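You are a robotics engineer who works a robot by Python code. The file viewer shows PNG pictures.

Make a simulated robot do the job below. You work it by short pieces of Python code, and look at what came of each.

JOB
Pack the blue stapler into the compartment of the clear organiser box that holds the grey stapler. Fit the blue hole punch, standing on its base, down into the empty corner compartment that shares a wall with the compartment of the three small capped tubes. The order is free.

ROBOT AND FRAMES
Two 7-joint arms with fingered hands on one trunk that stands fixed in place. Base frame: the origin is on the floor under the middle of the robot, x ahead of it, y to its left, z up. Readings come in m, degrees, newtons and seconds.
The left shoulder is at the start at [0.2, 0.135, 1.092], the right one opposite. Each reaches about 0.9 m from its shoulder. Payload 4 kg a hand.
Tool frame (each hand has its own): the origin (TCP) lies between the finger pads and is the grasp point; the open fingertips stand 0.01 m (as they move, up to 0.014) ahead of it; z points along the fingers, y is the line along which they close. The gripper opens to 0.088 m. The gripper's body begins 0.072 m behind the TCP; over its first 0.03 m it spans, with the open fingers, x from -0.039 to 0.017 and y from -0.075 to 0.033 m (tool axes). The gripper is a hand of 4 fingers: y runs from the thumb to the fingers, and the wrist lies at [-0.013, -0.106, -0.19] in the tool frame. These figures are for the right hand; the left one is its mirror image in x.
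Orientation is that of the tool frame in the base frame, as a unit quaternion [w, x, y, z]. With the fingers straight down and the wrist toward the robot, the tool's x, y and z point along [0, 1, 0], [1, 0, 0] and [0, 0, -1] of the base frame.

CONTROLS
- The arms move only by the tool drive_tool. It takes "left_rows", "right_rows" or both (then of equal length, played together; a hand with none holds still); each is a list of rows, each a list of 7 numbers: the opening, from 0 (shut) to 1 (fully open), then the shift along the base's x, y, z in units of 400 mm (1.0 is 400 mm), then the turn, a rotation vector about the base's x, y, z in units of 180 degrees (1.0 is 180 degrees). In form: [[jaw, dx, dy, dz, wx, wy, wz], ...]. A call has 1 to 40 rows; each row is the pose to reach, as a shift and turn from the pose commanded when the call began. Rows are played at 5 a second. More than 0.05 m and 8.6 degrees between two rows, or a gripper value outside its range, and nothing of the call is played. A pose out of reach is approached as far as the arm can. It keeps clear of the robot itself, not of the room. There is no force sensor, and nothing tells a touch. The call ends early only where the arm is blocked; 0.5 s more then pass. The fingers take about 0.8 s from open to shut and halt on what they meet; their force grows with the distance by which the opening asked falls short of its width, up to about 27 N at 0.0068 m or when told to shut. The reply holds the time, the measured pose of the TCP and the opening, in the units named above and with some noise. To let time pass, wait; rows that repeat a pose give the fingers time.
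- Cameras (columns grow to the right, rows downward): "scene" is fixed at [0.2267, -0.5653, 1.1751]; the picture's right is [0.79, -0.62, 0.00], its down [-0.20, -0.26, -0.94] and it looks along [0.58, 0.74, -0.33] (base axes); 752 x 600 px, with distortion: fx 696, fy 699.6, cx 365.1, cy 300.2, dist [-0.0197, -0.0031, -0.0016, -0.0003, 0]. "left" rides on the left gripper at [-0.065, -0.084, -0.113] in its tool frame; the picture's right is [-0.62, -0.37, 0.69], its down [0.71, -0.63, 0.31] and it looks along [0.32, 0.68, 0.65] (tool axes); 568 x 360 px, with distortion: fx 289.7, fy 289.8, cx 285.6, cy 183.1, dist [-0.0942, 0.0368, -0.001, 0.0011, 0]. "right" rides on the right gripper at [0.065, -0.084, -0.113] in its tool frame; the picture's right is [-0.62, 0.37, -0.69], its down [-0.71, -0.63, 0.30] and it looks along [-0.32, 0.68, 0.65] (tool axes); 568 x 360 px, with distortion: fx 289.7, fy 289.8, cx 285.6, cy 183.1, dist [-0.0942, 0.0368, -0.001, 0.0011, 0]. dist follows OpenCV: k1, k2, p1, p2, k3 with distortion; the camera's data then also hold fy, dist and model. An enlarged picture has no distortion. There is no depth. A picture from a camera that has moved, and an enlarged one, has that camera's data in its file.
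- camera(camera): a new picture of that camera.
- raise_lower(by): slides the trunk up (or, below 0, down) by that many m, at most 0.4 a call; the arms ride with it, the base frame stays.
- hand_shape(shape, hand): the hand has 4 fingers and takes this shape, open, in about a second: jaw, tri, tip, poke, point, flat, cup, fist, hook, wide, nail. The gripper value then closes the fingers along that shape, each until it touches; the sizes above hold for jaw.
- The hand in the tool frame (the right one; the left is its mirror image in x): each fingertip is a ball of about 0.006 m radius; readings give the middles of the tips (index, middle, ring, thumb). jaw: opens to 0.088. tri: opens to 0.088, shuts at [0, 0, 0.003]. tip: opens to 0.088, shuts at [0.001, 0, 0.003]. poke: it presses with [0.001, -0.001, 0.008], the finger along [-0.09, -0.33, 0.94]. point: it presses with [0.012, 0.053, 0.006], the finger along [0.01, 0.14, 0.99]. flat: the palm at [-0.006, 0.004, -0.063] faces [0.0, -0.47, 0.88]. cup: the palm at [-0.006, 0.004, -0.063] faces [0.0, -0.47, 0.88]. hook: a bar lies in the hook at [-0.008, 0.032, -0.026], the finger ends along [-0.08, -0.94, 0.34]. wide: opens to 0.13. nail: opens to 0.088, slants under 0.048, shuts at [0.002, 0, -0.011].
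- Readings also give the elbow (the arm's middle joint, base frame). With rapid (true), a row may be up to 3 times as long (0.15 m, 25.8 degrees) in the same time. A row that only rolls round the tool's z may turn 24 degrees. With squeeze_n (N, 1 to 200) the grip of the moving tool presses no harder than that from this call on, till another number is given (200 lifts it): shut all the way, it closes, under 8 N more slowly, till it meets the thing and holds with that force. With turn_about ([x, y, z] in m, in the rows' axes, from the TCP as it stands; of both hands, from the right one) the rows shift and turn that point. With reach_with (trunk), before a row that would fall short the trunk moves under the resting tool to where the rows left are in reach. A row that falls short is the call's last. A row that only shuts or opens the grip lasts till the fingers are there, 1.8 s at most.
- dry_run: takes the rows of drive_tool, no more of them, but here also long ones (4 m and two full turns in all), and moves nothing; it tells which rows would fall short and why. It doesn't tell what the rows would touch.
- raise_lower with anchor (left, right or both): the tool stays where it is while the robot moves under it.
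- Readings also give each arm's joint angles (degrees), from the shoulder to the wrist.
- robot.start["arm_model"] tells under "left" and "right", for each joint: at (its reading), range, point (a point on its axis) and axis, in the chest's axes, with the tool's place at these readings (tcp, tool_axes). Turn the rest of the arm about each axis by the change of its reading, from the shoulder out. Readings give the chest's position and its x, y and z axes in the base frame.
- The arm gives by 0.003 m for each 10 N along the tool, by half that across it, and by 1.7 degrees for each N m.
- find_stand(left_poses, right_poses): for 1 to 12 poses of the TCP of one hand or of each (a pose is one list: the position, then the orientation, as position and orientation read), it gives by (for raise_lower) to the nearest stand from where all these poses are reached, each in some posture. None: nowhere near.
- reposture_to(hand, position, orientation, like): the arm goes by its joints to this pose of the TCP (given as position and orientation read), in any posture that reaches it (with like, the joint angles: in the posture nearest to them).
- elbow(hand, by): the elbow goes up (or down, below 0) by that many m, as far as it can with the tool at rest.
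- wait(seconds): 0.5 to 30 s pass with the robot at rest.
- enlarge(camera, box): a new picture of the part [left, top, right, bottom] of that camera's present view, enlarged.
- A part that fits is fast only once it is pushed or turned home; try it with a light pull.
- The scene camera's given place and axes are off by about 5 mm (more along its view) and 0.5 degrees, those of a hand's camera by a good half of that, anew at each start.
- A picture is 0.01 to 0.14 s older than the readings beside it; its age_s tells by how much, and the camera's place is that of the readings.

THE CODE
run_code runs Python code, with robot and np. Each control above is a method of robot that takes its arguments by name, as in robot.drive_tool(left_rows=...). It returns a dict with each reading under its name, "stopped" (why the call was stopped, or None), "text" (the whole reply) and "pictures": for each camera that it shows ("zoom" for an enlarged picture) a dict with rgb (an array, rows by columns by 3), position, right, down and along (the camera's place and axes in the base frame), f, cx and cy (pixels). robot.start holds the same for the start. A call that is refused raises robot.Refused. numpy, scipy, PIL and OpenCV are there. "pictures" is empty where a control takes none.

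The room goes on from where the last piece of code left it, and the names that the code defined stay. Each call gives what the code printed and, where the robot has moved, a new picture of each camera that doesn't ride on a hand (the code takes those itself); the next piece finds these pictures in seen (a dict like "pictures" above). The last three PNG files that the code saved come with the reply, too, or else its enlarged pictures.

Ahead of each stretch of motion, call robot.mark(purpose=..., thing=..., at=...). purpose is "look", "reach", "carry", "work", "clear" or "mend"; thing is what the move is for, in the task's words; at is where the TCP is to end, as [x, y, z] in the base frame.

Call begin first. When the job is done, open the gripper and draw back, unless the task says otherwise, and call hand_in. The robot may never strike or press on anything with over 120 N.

Request:
begin()

```text
The code runs in /workdir/runs/start0.
clock: 0.0
left_position: [0.5823, 0.6234, 1.0456]
left_orientation: [0.0, 0.707, 0.707, -0.001]
left_width: 0.0878
left_shape: jaw
left_fingertips: [[-0.0056, 0.0487, 0.003], [0.0094, 0.049, 0.0025], [0.0237, 0.0494, -0.0002], [-0.0005, -0.0498, 0.0006]]
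left_joint angles: [58.6, 41.4, -4.4, 73.6, 44.6, 54.4, -84.9]
left_elbow: [0.3339, 0.363, 1.336]
right_position: [0.5512, -0.0933, 1.0476]
right_orientation: [-0.001, 0.707, 0.707, 0.0]
right_width: 0.0876
right_shape: jaw
right_fingertips: [[0.0047, 0.0491, 0.0019], [-0.0085, 0.0497, 0.0022], [-0.0228, 0.0498, 0.0006], [-0.0007, -0.0502, 0.0014]]
right_joint angles: [8.2, -4.8, 14.3, 143.4, -30.8, 5.2, 36.3]
right_elbow: [0.2065, -0.1273, 1.4524]
trunk travel left (down, up): [-0.547, 0.223]
chest position: [0.2011, 0.0012, 1.0919]
chest axes: [[1.0, 0.0, -0.0012], [0.0, 1.0, -0.0005], [0.0012, 0.0005, 1.0]]
at 0 s; pictures: scene
```

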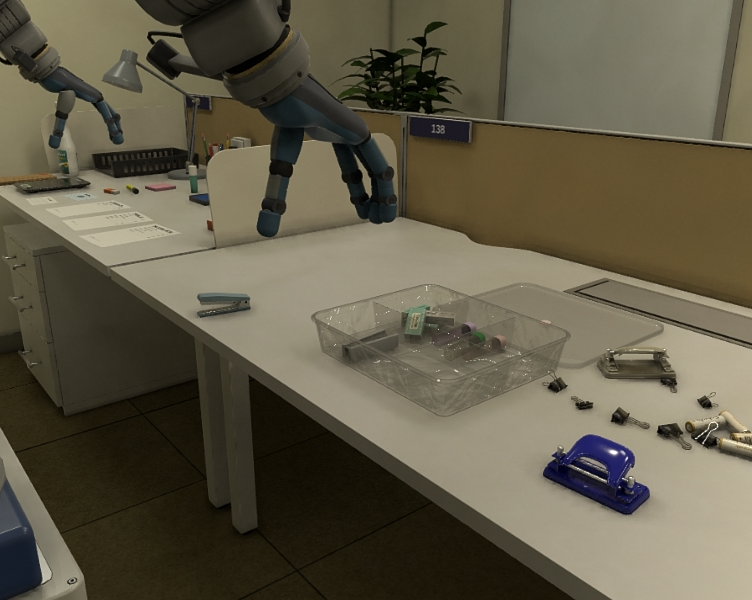

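```python
from PIL import Image
import cv2, json
print({k:(v if k not in('pictures','arm_model') else '...') for k,v in robot.start.items()})
print(robot.start['arm_model'])
def save(p,name,s=1):
    im=Image.fromarray(p['rgb'])
    if s!=1: im=im.resize((int(im.width*s),int(im.height*s)),Image.LANCZOS)
    im.save(name)
P={}
P['s0']=robot.start['pictures']['scene']
print({k:v for k,v in P['s0'].items() if k!='rgb'})
P['zbox']=robot.enlarge(camera='scene',box=[295,255,595,435])['pictures']['zoom']
P['l0']=robot.camera(camera='left')['pictures']['left']
P['r0']=robot.camera(camera='right')['pictures']['right']
print({k:v for k,v in P['zbox'].items() if k!='rgb'}, P['zbox']['rgb'].shape)
print({k:v for k,v in P['r0'].items() if k!='rgb'})
save(P['zbox'],'zbox.png');save(P['l0'],'l0.png',2);save(P['r0'],'r0.png',2)
```

```text
{'stopped': None, 'text': 'clock: 0.0\nleft_position: [0.5823, 0.6234, 1.0456]\nleft_orientation: [0.0, 0.707, 0.707, -0.001]\nleft_width: 0.0878\nleft_shape: jaw\nleft_fingertips: [[-0.0056, 0.0487, 0.003], [0.0094, 0.049, 0.0025], [0.0237, 0.0494, -0.0002], [-0.0005, -0.0498, 0.0006]]\nleft_joint angles: [58.6, 41.4, -4.4, 73.6, 44.6, 54.4, -84.9]\nleft_elbow: [0.3339, 0.363, 1.336]\nright_position: [0.5512, -0.0933, 1.0476]\nright_orientation: [-0.001, 0.707, 0.707, 0.0]\nright_width: 0.0876\nright_shape: jaw\nright_fingertips: [[0.0047, 0.0491, 0.0019], [-0.0085, 0.0497, 0.0022], [-0.0228, 0.0498, 0.0006], [-0.0007, -0.0502, 0.0014]]\nright_joint angles: [8.2, -4.8, 14.3, 143.4, -30.8, 5.2, 36.3]\nright_elbow: [0.2065, -0.1273, 1.4524]\ntrunk travel left (down, up): [-0.547, 0.223]\nchest position: [0.2011, 0.0012, 1.0919]\nchest axes: [[1.0, 0.0, -0.0012], [0.0, 1.0, -0.0005], [0.0012, 0.0005, 1.0]]', 'clock': 0.0, 'left_position': [0.5823, 0.6234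, 1.0456], 'left_orientation': [0.0, 0.707, 0.707, -0.001], 'left_width': 0.0878, 'left_shape': 'jaw', 'left_fingertips': [[-0.0056, 0.0487, 0.003], [0.0094, 0.049, 0.0025], [0.0237, 0.0494, -0.0002], [-0.0005, -0.0498, 0.0006]], 'left_joint angles': [58.6, 41.4, -4.4, 73.6, 44.6, 54.4, -84.9], 'left_elbow': [0.3339, 0.363, 1.336], 'right_position': [0.5512, -0.0933, 1.0476], 'right_orientation': [-0.001, 0.707, 0.707, 0.0], 'right_width': 0.0876, 'right_shape': 'jaw', 'right_fingertips': [[0.0047, 0.0491, 0.0019], [-0.0085, 0.0497, 0.0022], [-0.0228, 0.0498, 0.0006], [-0.0007, -0.0502, 0.0014]], 'right_joint angles': [8.2, -4.8, 14.3, 143.4, -30.8, 5.2, 36.3], 'right_elbow': [0.2065, -0.1273, 1.4524], 'trunk travel left (down, up)': [-0.547, 0.223], 'chest position': [0.2011, 0.0012, 1.0919], 'chest axes': [[1.0, 0.0, -0.0012], [0.0, 1.0, -0.0005], [0.0012, 0.0005, 1.0]], 'pictures': '...', 'arm_model': '...'}
{'left': {'at': [58.58, 41.44, -4.39, 73.6, 44.59, 54.37, -84.89], 'range': [[-124.0, 124.0], [-84.0, 118.0], [-147.0, 147.0], [2.0, 147.0], [-164.0, 164.0], [-115.0, 115.0], [-172.0, 172.0]], 'point': [[-0.0011, 0.1346, -0.1494], [-0.0013, 0.1345, 0.0006], [0.0359, 0.1955, 0.0817], [0.1347, 0.363, 0.2466], [0.1854, 0.4588, 0.2371], [0.2743, 0.6348, 0.1457], [0.3165, 0.6348, 0.0899]], 'axis': [[-0.0012, -0.0005, 1.0], [-0.8534, 0.5213, -0.0008], [-0.3441, -0.5644, -0.7504], [-0.8808, 0.4708, 0.0498], [-0.409, -0.8098, 0.4205], [-0.7946, 0.0895, -0.6005], [-0.603, -0.0005, 0.7977]], 'slides': [False, False, False, False, False, False, False], 'tcp': [0.3805, 0.6223, -0.0439], 'tool_axes': [[0.0, 1.0, 0.0006], [1.0, 0.0, 0.0015], [0.0015, 0.0006, -1.0]]}, 'right': {'at': [8.23, -4.81, 14.32, 143.39, -30.83, 5.19, 36.26], 'range': [[-124.0, 124.0], [-84.0, 118.0], [-147.0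, 147.0], [2.0, 147.0], [-164.0, 164.0], [-115.0, 115.0], [-172.0, 172.0]], 'point': [[-0.0011, -0.1354, -0.1495], [-0.0013, -0.1355, 0.0005], [-0.0104, -0.1343, 0.1082], [0.005, -0.1274, 0.3626], [0.0999, -0.1184, 0.3103], [0.2431, -0.1066, 0.1472], [0.2853, -0.1066, 0.0913]], 'axis': [[0.0012, 0.0005, -1.0], [0.1432, 0.9897, 0.0006], [-0.0842, 0.0116, 0.9964], [-0.1051, 0.9942, -0.0204], [0.6586, 0.0542, -0.7505], [-0.4721, 0.8065, -0.356], [0.6029, 0.0007, -0.7978]], 'slides': [False, False, False, False, False, False, False], 'tcp': [0.3492, -0.0939, -0.0425], 'tool_axes': [[-0.0002, 1.0, 0.0007], [1.0, 0.0002, 0.0013], [0.0013, 0.0007, -1.0]]}}
{'position': array([ 0.2267, -0.5653,  1.1751]), 'right': array([ 0.7877, -0.6161,  0.    ]), 'down': array([-0.2039, -0.2606, -0.9437]), 'along': array([ 0.5814,  0.7433, -0.3309]), 'f': 696.0, 'cx': 365.1, 'cy': 300.2, 'fy': 699.6, 'dist': array([-0.0197, -0.0031, -0.0016, -0.0003,  0.    ]), 'model': 'radial', 'age_s': 0.093}
{'position': array([ 0.2267, -0.5653,  1.1751]), 'right': array([ 0.7877, -0.6161,  0.    ]), 'down': array([-0.2039, -0.2606, -0.9437]), 'along': array([ 0.5814,  0.7433, -0.3309]), 'f': 1739.1, 'cx': 175.3, 'cy': 187.2, 'age_s': 0.093} (599, 752, 3)
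{'position': array([ 0.4678, -0.0274,  1.1607]), 'right': array([ 0.3702, -0.6189,  0.6927]), 'down': array([-0.6294, -0.7156, -0.303 ]), 'along': array([ 0.6832, -0.3239, -0.6545]), 'f': 289.7, 'cx': 285.6, 'cy': 183.1, 'fy': 289.8, 'dist': array([-0.0942,  0.0368, -0.001 ,  0.0011,  0.    ]), 'model': 'radial', 'age_s': 0.113}
at 0 s; pictures: zbox.png, l0.png, r0.png
```

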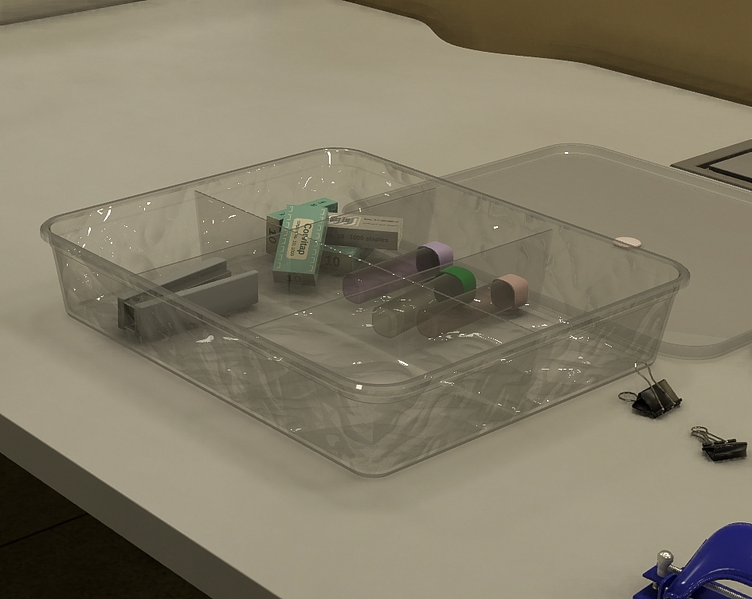

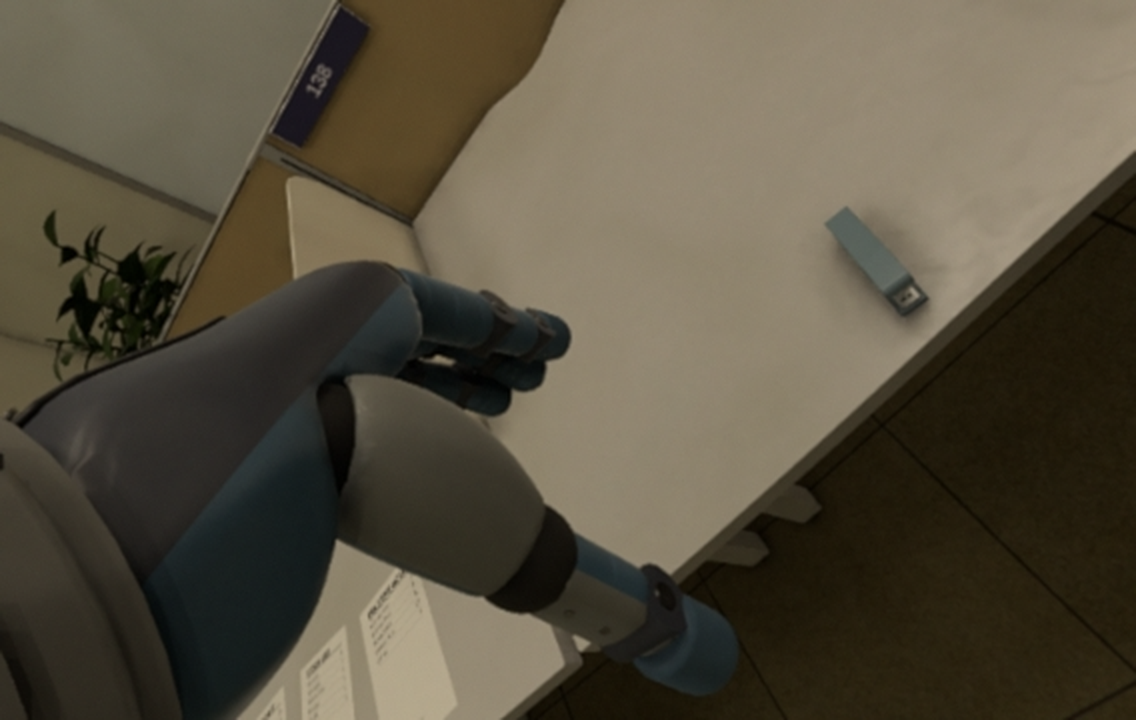

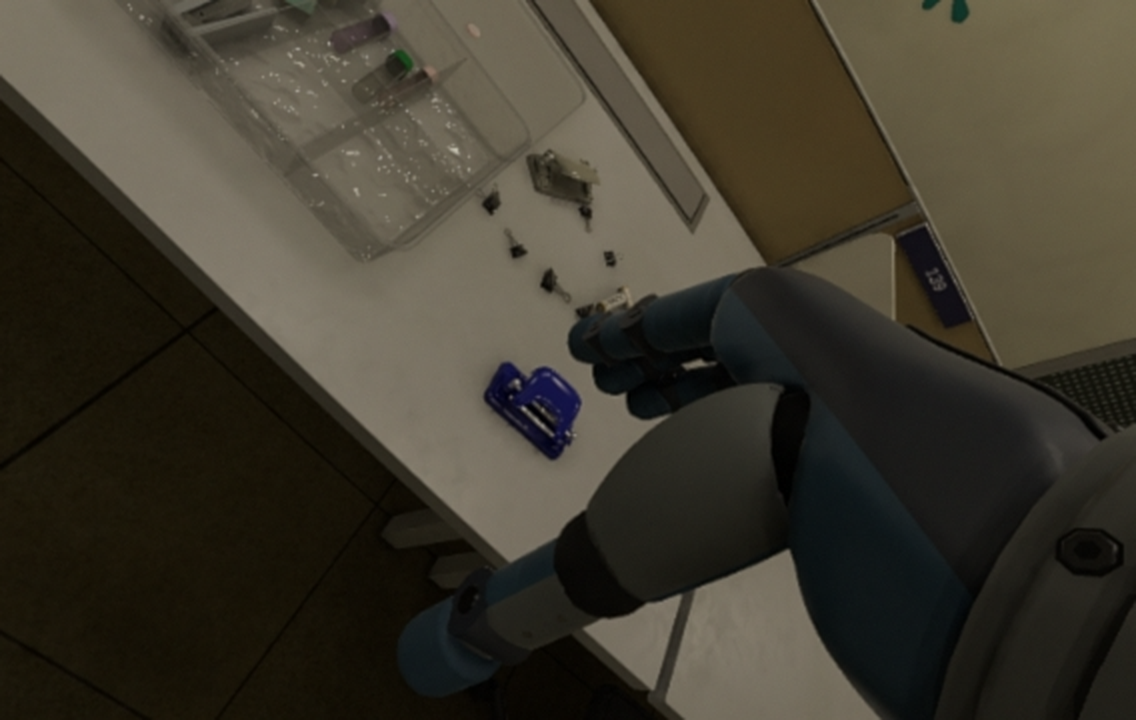

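```python
def zoom(cam,box,name):
    P[name]=robot.enlarge(camera=cam,box=box)['pictures']['zoom']
    save(P[name],name+'.png'); return P[name]
zoom('scene',[530,415,665,525],'zp')
zoom('scene',[165,265,285,345],'zs')
zoom('right',[215,160,315,240],'rp')
```

```text
at 0 s; pictures: zp.png, zs.png, rp.png
```

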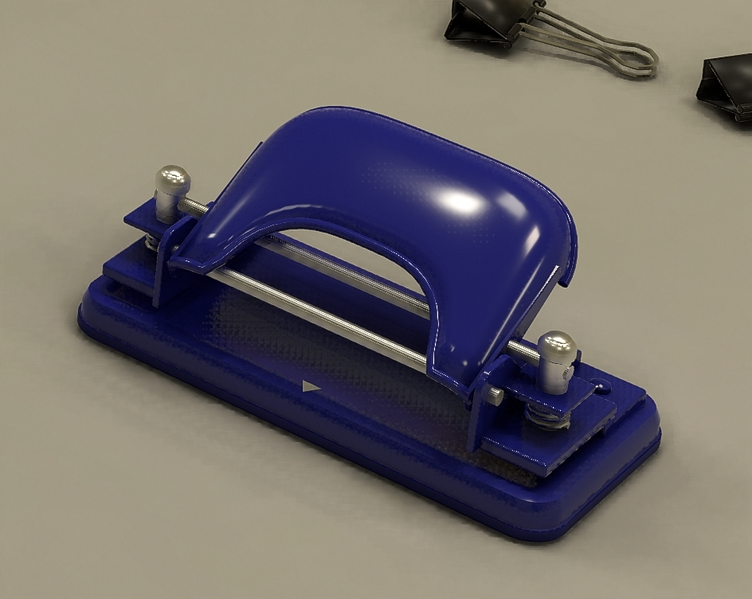

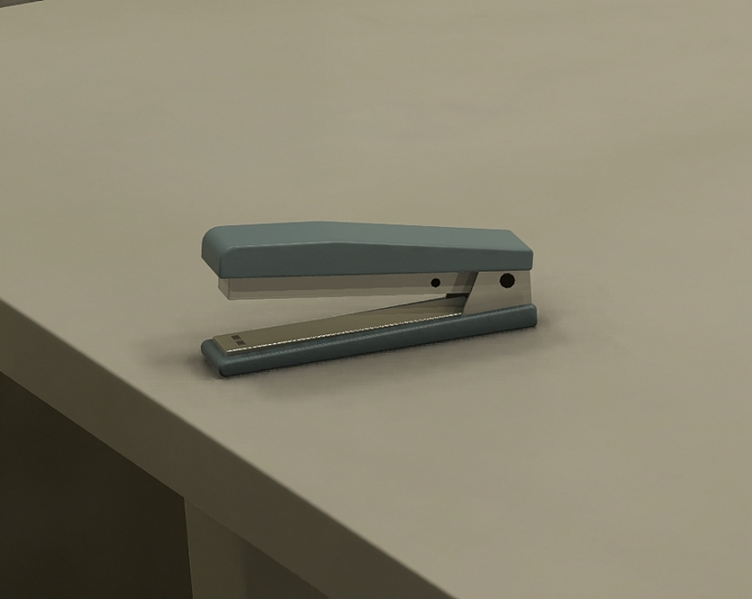

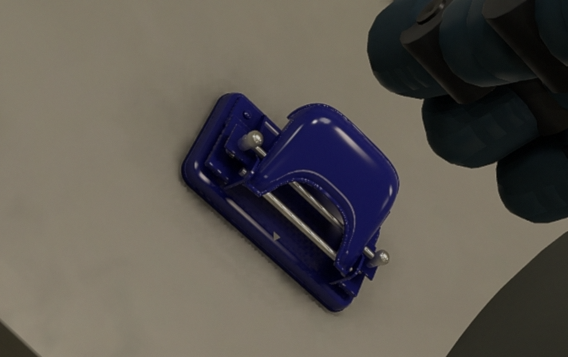

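```python
zoom('right',[60,0,290,145],'rb')
zoom('left',[390,85,490,175],'ls')
zoom('scene',[305,275,455,385],'zb1')
```

```text
at 0 s; pictures: rb.png, ls.png, zb1.png
```

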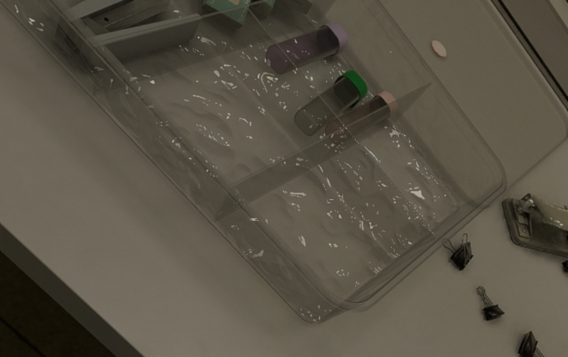

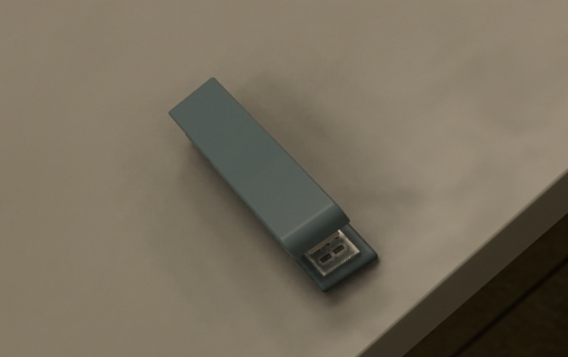

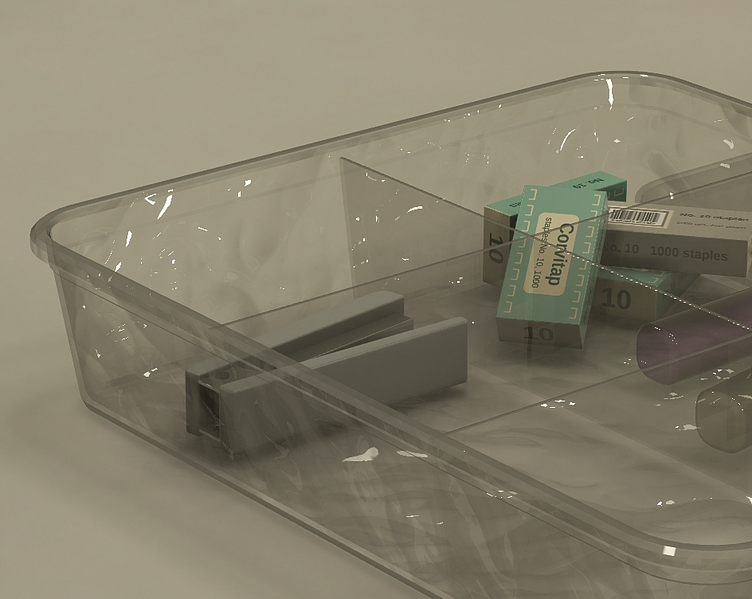

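```python
def enh(p,name,s=1.5,lo=1,hi=99):
    a=p['rgb'].astype(float)
    l,h=np.percentile(a,lo),np.percentile(a,hi)
    a=np.clip((a-l)/(h-l),0,1)*255
    im=Image.fromarray(a.astype(np.uint8)); im=im.resize((int(im.width*s),int(im.height*s)),Image.LANCZOS); im.save(name)
P['zb2']=robot.enlarge(camera='scene',box=[425,290,580,420])['pictures']['zoom']
P['zb3']=robot.enlarge(camera='scene',box=[370,270,520,390])['pictures']['zoom']
enh(P['zb2'],'a.png');enh(P['zb3'],'b.png');enh(P['zbox'],'c.png',2)
```

```text
at 0 s; pictures: a.png, b.png, c.png
```

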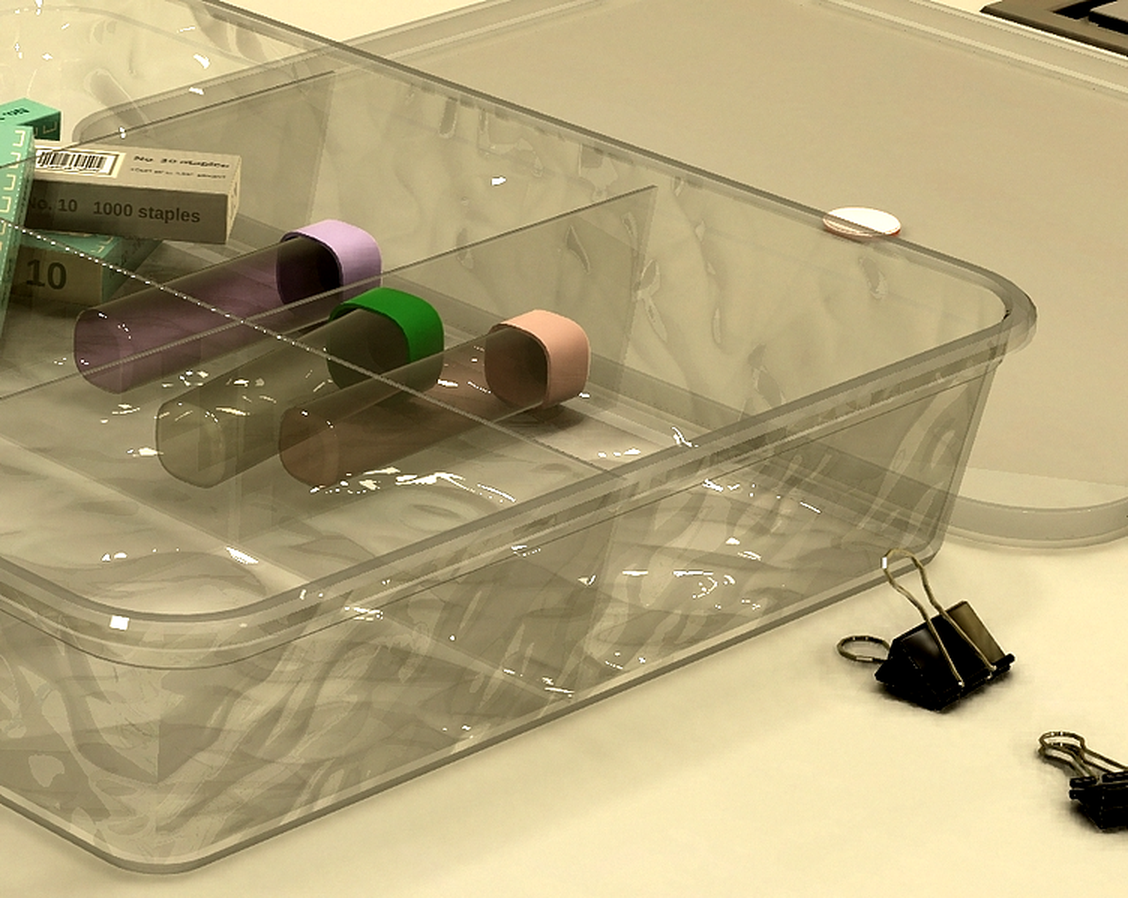

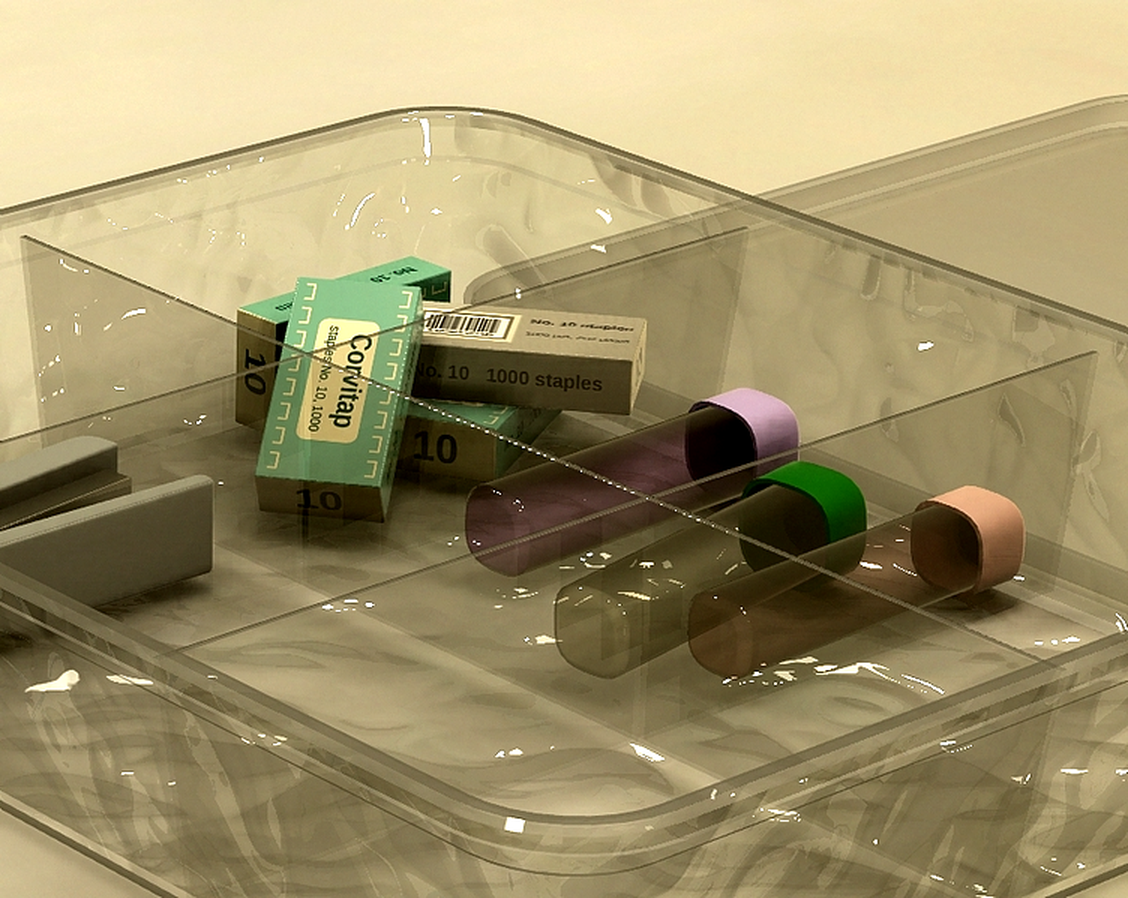

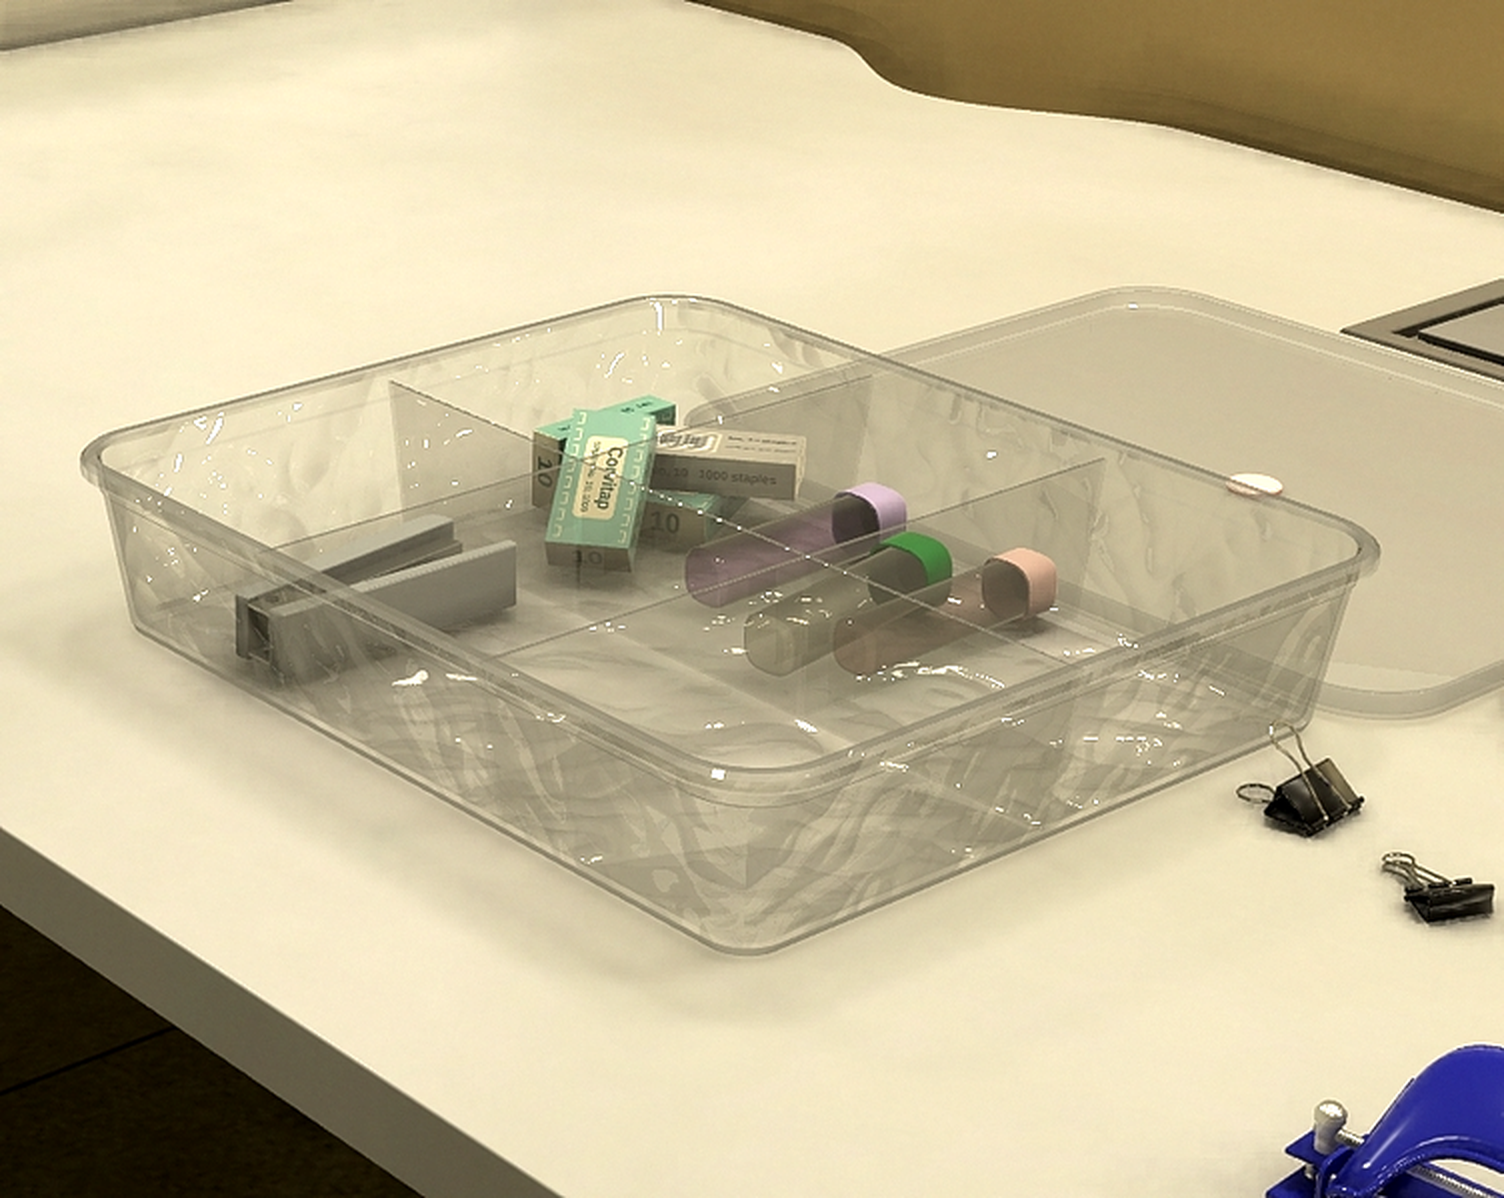

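```python
from scipy.spatial.transform import Rotation as Rot
from scipy.optimize import least_squares
np.set_printoptions(precision=4,suppress=True)
def K(p): return np.array([[p['f'],0,p['cx']],[0,p.get('fy',p['f']),p['cy']],[0,0,1.]])
def Rm(p):
    M=np.array([p['right'],p['down'],p['along']]); U,_,V=np.linalg.svd(M); return U@V
def ray(p,uv):
    d=p.get('dist',None)
    if d is None: x=(uv[0]-p['cx'])/p['f']; y=(uv[1]-p['cy'])/p.get('fy',p['f'])
    else:
        x,y=cv2.undistortPointsIter(np.array([[uv]],float),K(p),np.array(d,float),None,None,(3,50,1e-9))[0,0]
    v=Rm(p).T@np.array([x,y,1.]); return np.array(p['position'],float),v/np.linalg.norm(v)
def onz(p,uv,z):
    o,v=ray(p,uv); return o+v*(z-o[2])/v[2]
def proj(p,X):
    X=np.atleast_2d(X).astype(float); c=(X-p['position'])@Rm(p).T
    d=p.get('dist',None)
    return cv2.projectPoints(c,np.zeros(3),np.zeros(3),K(p),np.zeros(5) if d is None else np.array(d,float))[0][:,0]
def tri(*obs):
    A=np.zeros((3,3));b=np.zeros(3);rs=[ray(p,uv) for p,uv in obs]
    for o,v in rs:
        M=np.eye(3)-np.outer(v,v);A+=M;b+=M@o
    X=np.linalg.solve(A,b)
    return X,np.array([np.linalg.norm(np.cross(X-o,v)) for o,v in rs])
print('pin1',tri((P['zp'],(172,175)),(P['rp'],(255,137))))
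print('pin2',tri((P['zp'],(557,342)),(P['rp'],(383,257))))
print('arrow',tri((P['zp'],(310,386)),(P['rp'],(276,236))))
print('sticker',tri((P['zbox'],(627.5,242)),(P['rb'],(438.5,48))))
print('div top far',tri((P['zbox'],(552,229.5)),(P['rb'],(431,83))))
print('green cap',tri((P['zbox'],(456,283)),(P['rb'],(351,86))))
print('st rear top R',tri((P['zs'],(533,251)),(P['ls'],(213,77))))
print('st rear top L',tri((P['zs'],(510,230)),(P['ls'],(168,113))))
print('st anvil',tri((P['zs'],(238,340)),(P['ls'],(332,254))))
print('st base fr',tri((P['zs'],(222,372)),(P['ls'],(379,259))))
```

```text
pin1 (array([ 0.8005, -0.1773,  0.7758]), array([0.0008, 0.0008]))
pin2 (array([ 0.8081, -0.2582,  0.7759]), array([0.0007, 0.0007]))
arrow (array([ 0.791 , -0.2195,  0.753 ]), array([0.001, 0.001]))
sticker (array([1.1585, 0.1204, 0.7463]), array([0.002, 0.002]))
div top far (array([1.0256, 0.0788, 0.7987]), array([0.0019, 0.0019]))
green cap (array([0.9829, 0.1163, 0.7614]), array([0.0014, 0.0014]))
st rear top R (array([0.7882, 0.4825, 0.7713]), array([0.0021, 0.0021]))
st rear top L (array([0.7916, 0.5022, 0.7716]), array([0.0021, 0.0021]))
st anvil (array([0.7084, 0.5077, 0.7551]), array([0.0025, 0.0025]))
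st base fr (array([0.6986, 0.4995, 0.7498]), array([0.0017, 0.0017]))
at 0 s; pictures: none, as the robot has not moved
```

```python
from PIL import ImageDraw
def ortho(p,z,xr,yr,res=0.0004,grid=0.02,enhance=True):
    xs=np.arange(xr[1],xr[0],-res);ys=np.arange(yr[1],yr[0],-res)
    Y,X=np.meshgrid(ys,xs)
    pts=np.stack([X.ravel(),Y.ravel(),np.full(X.size,z)],1)
    c=(pts-p['position'])@Rm(p).T
    x=c[:,0]/c[:,2];y=c[:,1]/c[:,2]
    d=p.get('dist',None)
    if d is not None:
        r2=x*x+y*y;k=1+d[0]*r2+d[1]*r2*r2+d[4]*r2**3
        x,y=x*k+2*d[2]*x*y+d[3]*(r2+2*x*x),y*k+d[2]*(r2+2*y*y)+2*d[3]*x*y
    u=(x*p['f']+p['cx']).reshape(X.shape).astype(np.float32);v=(y*p.get('fy',p['f'])+p['cy']).reshape(X.shape).astype(np.float32)
    a=cv2.remap(p['rgb'],u,v,cv2.INTER_CUBIC).astype(float)
    if enhance:
        m=a.sum(2)>0; l,h=np.percentile(a[m],1),np.percentile(a[m],99.5); a=np.clip((a-l)/(h-l),0,1)*255
    im=Image.fromarray(a.astype(np.uint8));dr=ImageDraw.Draw(im)
    for gx in np.arange(np.ceil(xr[0]/grid)*grid,xr[1],grid):
        r=(xr[1]-gx)/res; dr.text((0,r-5),'%.2f'%gx,fill=(255,0,0))
        for gy in np.arange(np.ceil(yr[0]/grid)*grid,yr[1],grid):
            cc=(yr[1]-gy)/res; dr.ellipse([cc-1,r-1,cc+1,r+1],fill=(255,0,0))
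    for gy in np.arange(np.ceil(yr[0]/grid)*grid,yr[1],grid):
        dr.text(((yr[1]-gy)/res-10,0),'%.2f'%gy,fill=(255,0,0))
    return im
ortho(P['zbox'],0.799,(0.74,1.08),(-0.06,0.32),0.00035).save('a.png')
ortho(P['rb'],0.799,(0.74,1.08),(-0.06,0.32),0.00035).save('b.png')
ortho(P['zbox'],0.743,(0.74,1.08),(-0.06,0.32),0.00035).save('c.png')
```

```text
at 0 s; pictures: a.png, b.png, c.png
```

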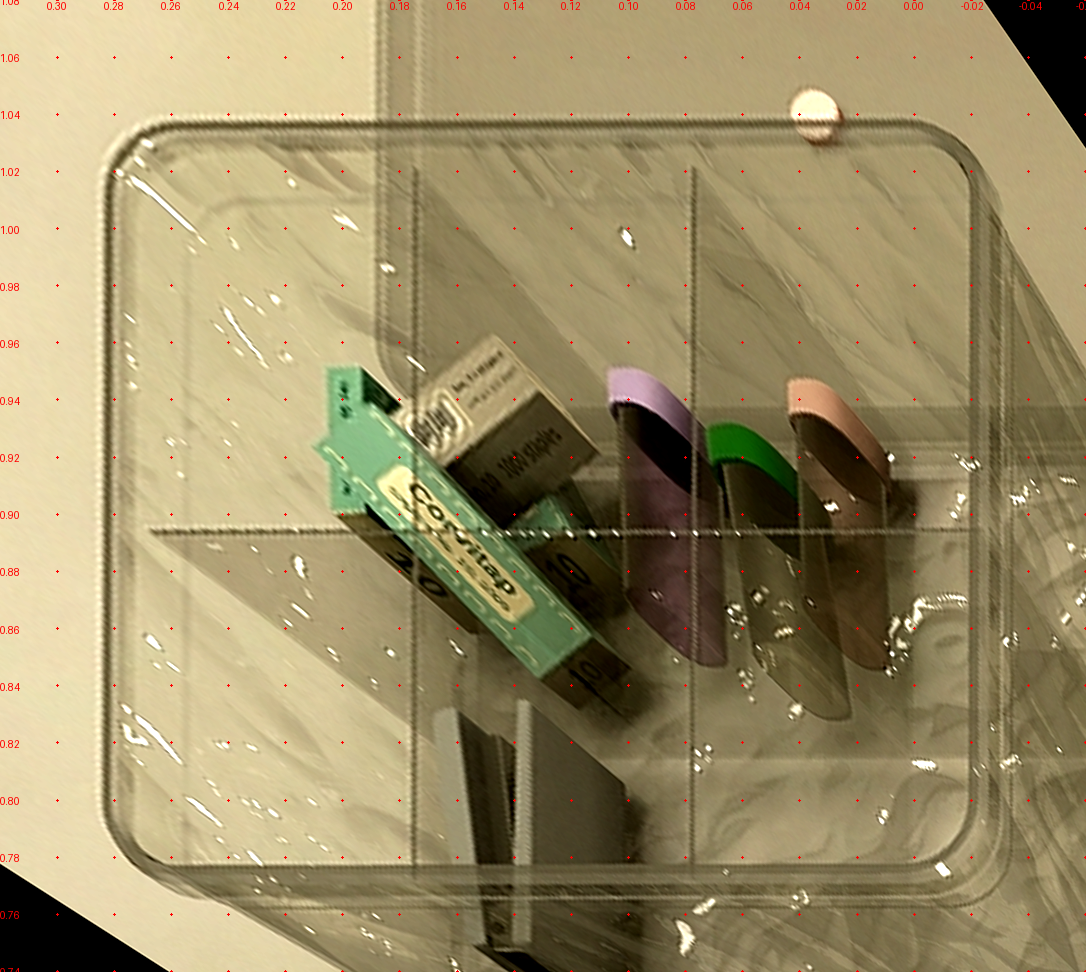

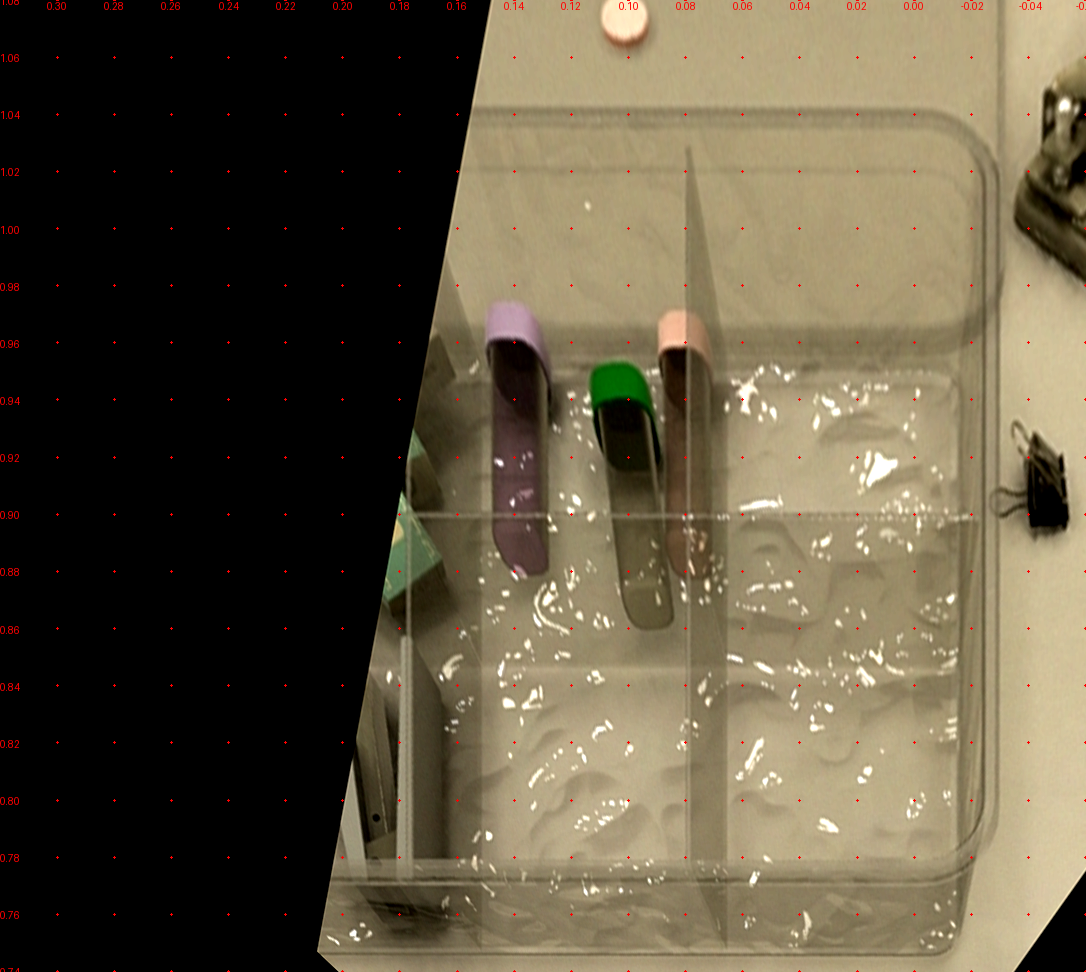

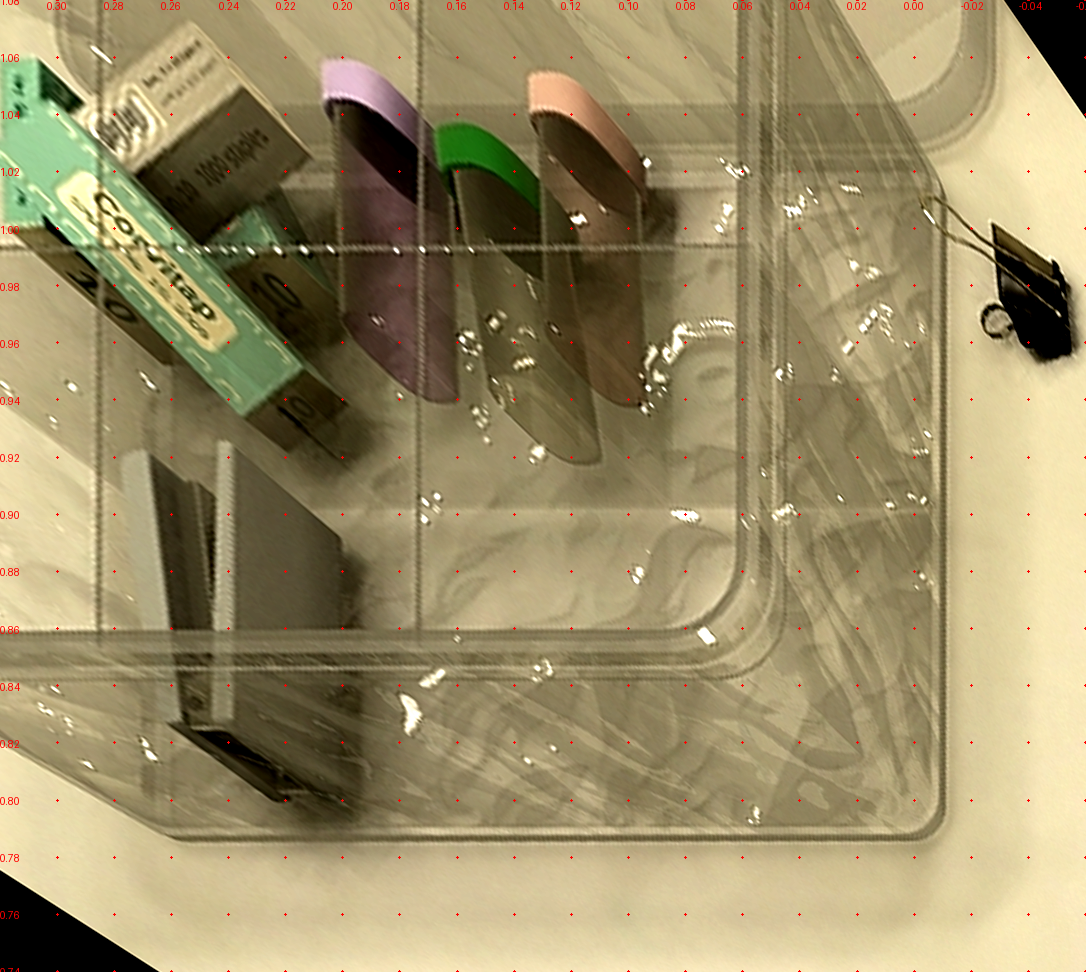

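```python
def side(*ims):
    W=sum(i.width for i in ims);H=max(i.height for i in ims);o=Image.new('RGB',(W,H));x=0
    for i in ims:o.paste(i,(x,0));x+=i.width
    return o
side(ortho(P['zp'],0.743,(0.76,0.90),(-0.29,-0.13),0.0002,0.01),ortho(P['rp'],0.743,(0.76,0.90),(-0.29,-0.13),0.0002,0.01)).save('a.png')
side(ortho(P['zs'],0.743,(0.67,0.83),(0.44,0.56),0.0002,0.01),ortho(P['ls'],0.743,(0.67,0.83),(0.44,0.56),0.0002,0.01)).save('b.png')
P['rp2']=robot.enlarge(camera='right',box=[235,172,305,235])['pictures']['zoom']
enh(P['rp2'],'c.png',2.5,0.5,99.9)
```

```text
at 0 s; pictures: a.png, b.png, c.png
```

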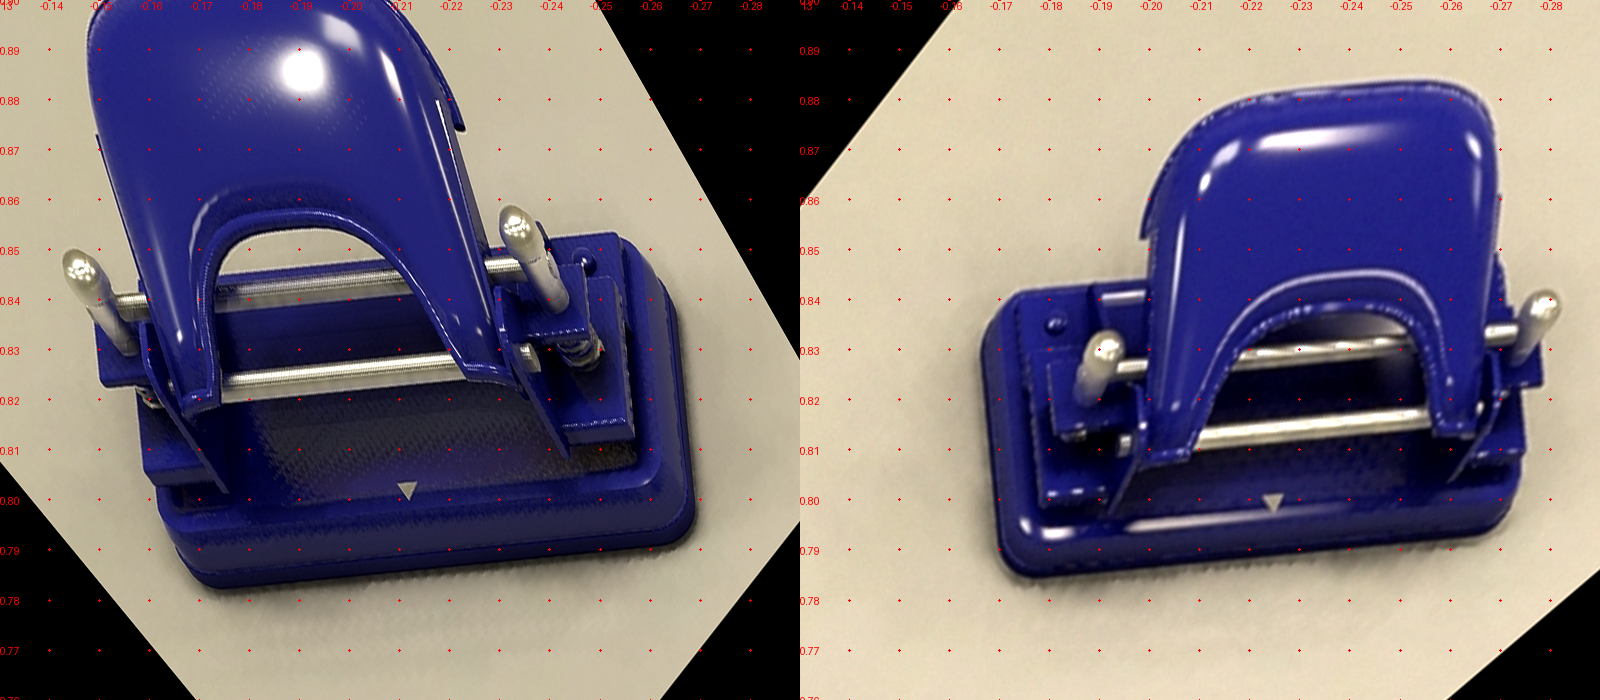

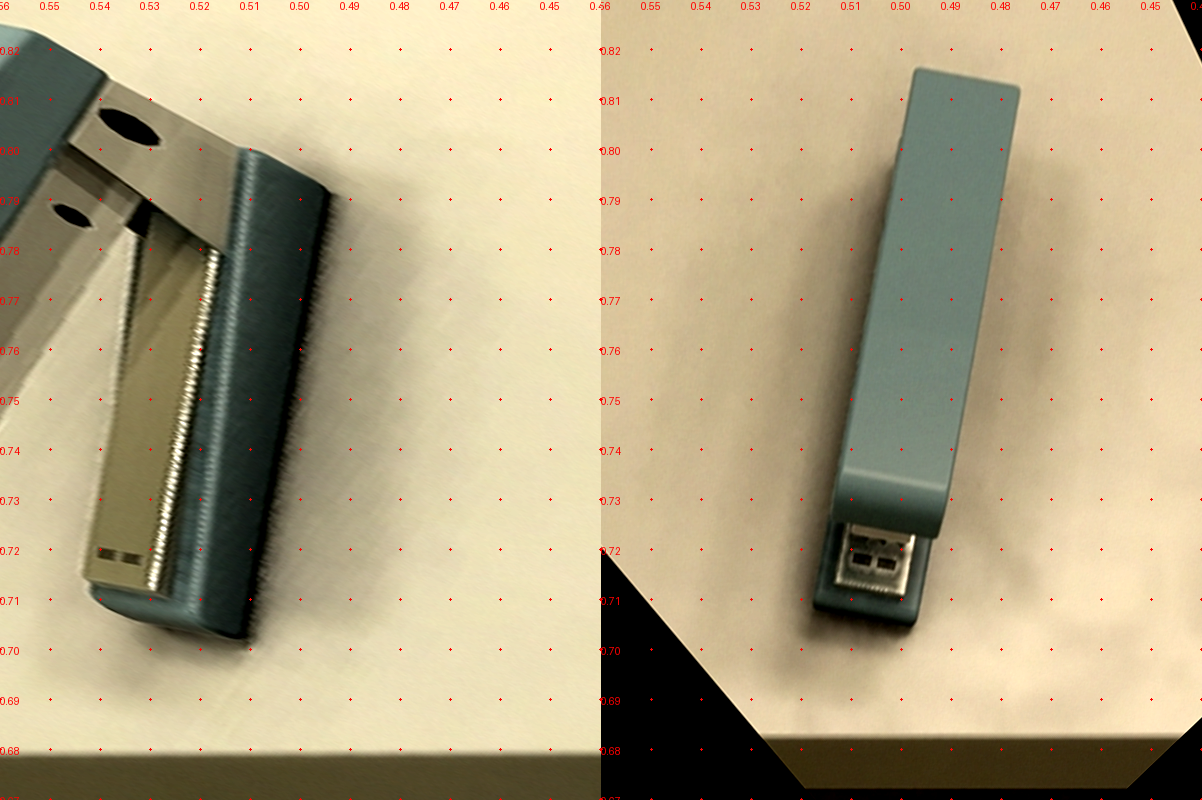

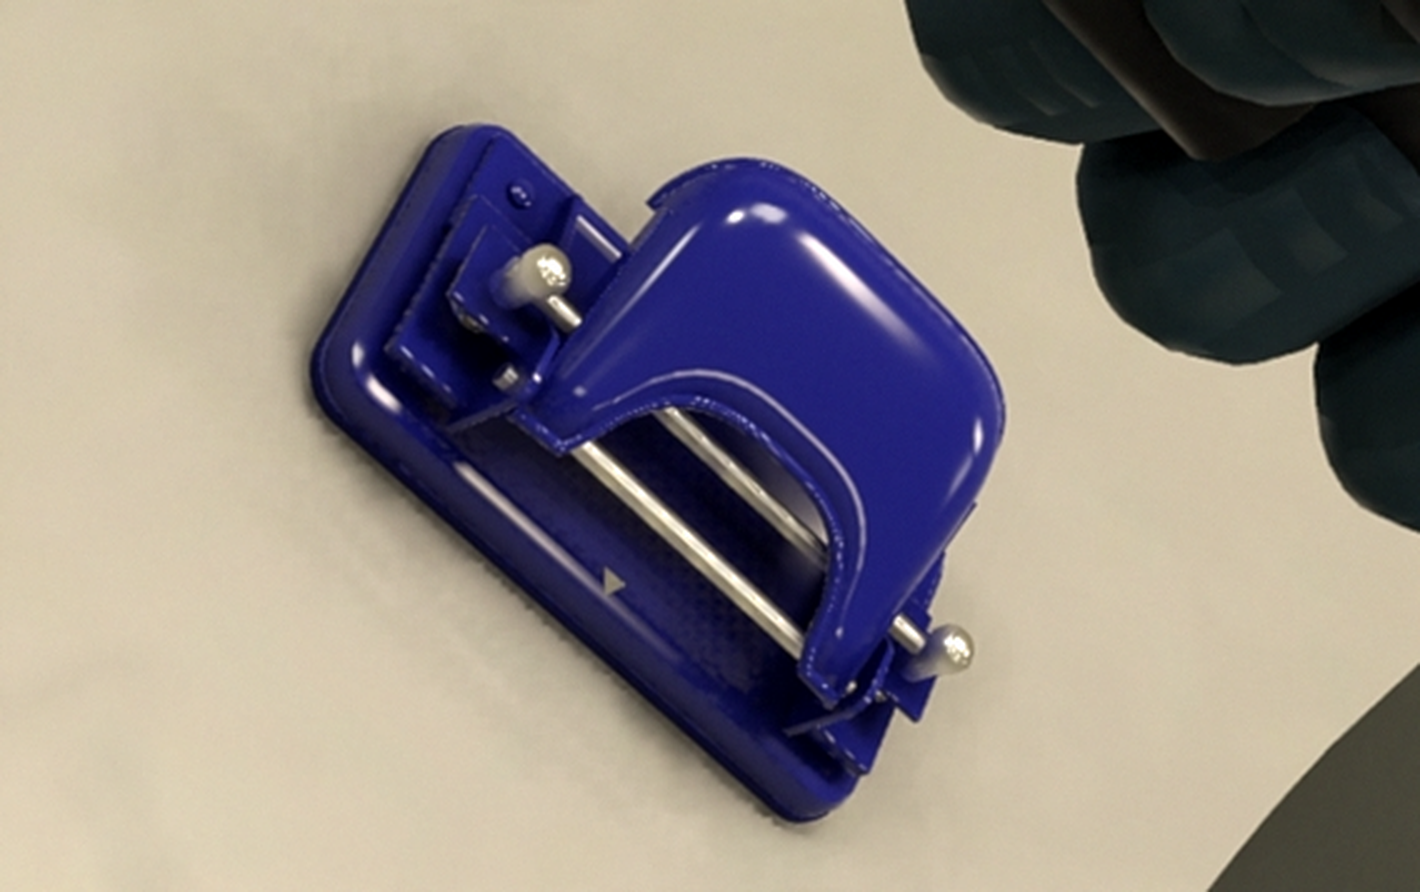

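```python
P['zp2']=robot.enlarge(camera='scene',box=[570,428,660,500])['pictures']['zoom']
enh(P['zp2'],'a.png',2,0.1,99.9)
def q_of(R): 
    q=Rot.from_matrix(R).as_quat(); return [float(q[3]),float(q[0]),float(q[1]),float(q[2])]
def R_of(q): return Rot.from_quat([q[1],q[2],q[3],q[0]]).as_matrix()
R0=np.array([[0,1,0],[1,0,0],[0,0,-1.]])
def Ry(yaw,tx=0,ty=0):
    return Rot.from_euler('z',yaw,degrees=True).as_matrix()@R0@Rot.from_euler('xy',[tx,ty],degrees=True).as_matrix()
def pose(p,R): return [float(x) for x in p]+q_of(R)
for nm,kw in [('punch R +95',dict(right_poses=[pose([0.82,-0.218,0.785],Ry(95.5))])),
 ('punch R -85',dict(right_poses=[pose([0.82,-0.218,0.785],Ry(-84.5))])),
 ('place R',dict(right_poses=[pose([0.957,0.036,0.787],Ry(0)),pose([0.957,0.036,0.87],Ry(0))])),
 ('place L',dict(left_poses=[pose([0.957,0.036,0.787],Ry(0)),pose([0.957,0.036,0.87],Ry(0))])),
 ('st L 81',dict(left_poses=[pose([0.745,0.502,0.775],Ry(81))])),
 ('st L -99',dict(left_poses=[pose([0.745,0.502,0.775],Ry(-99))])),
 ('st place L 99',dict(left_poses=[pose([0.843,0.24,0.777],Ry(97)),pose([0.843,0.24,0.86],Ry(97))])),
 ('st place L -80',dict(left_poses=[pose([0.843,0.24,0.777],Ry(-83))]))]:
    print(nm,robot.find_stand(**kw)['text'])
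```

```text
punch R +95 by: None
punch R -85 by: -0.1
place R by: None
place L by: None
st L 81 by: -0.1
st L -99 by: None
st place L 99 by: -0.1
st place L -80 by: None
at 0 s; pictures: scene, a.png
```

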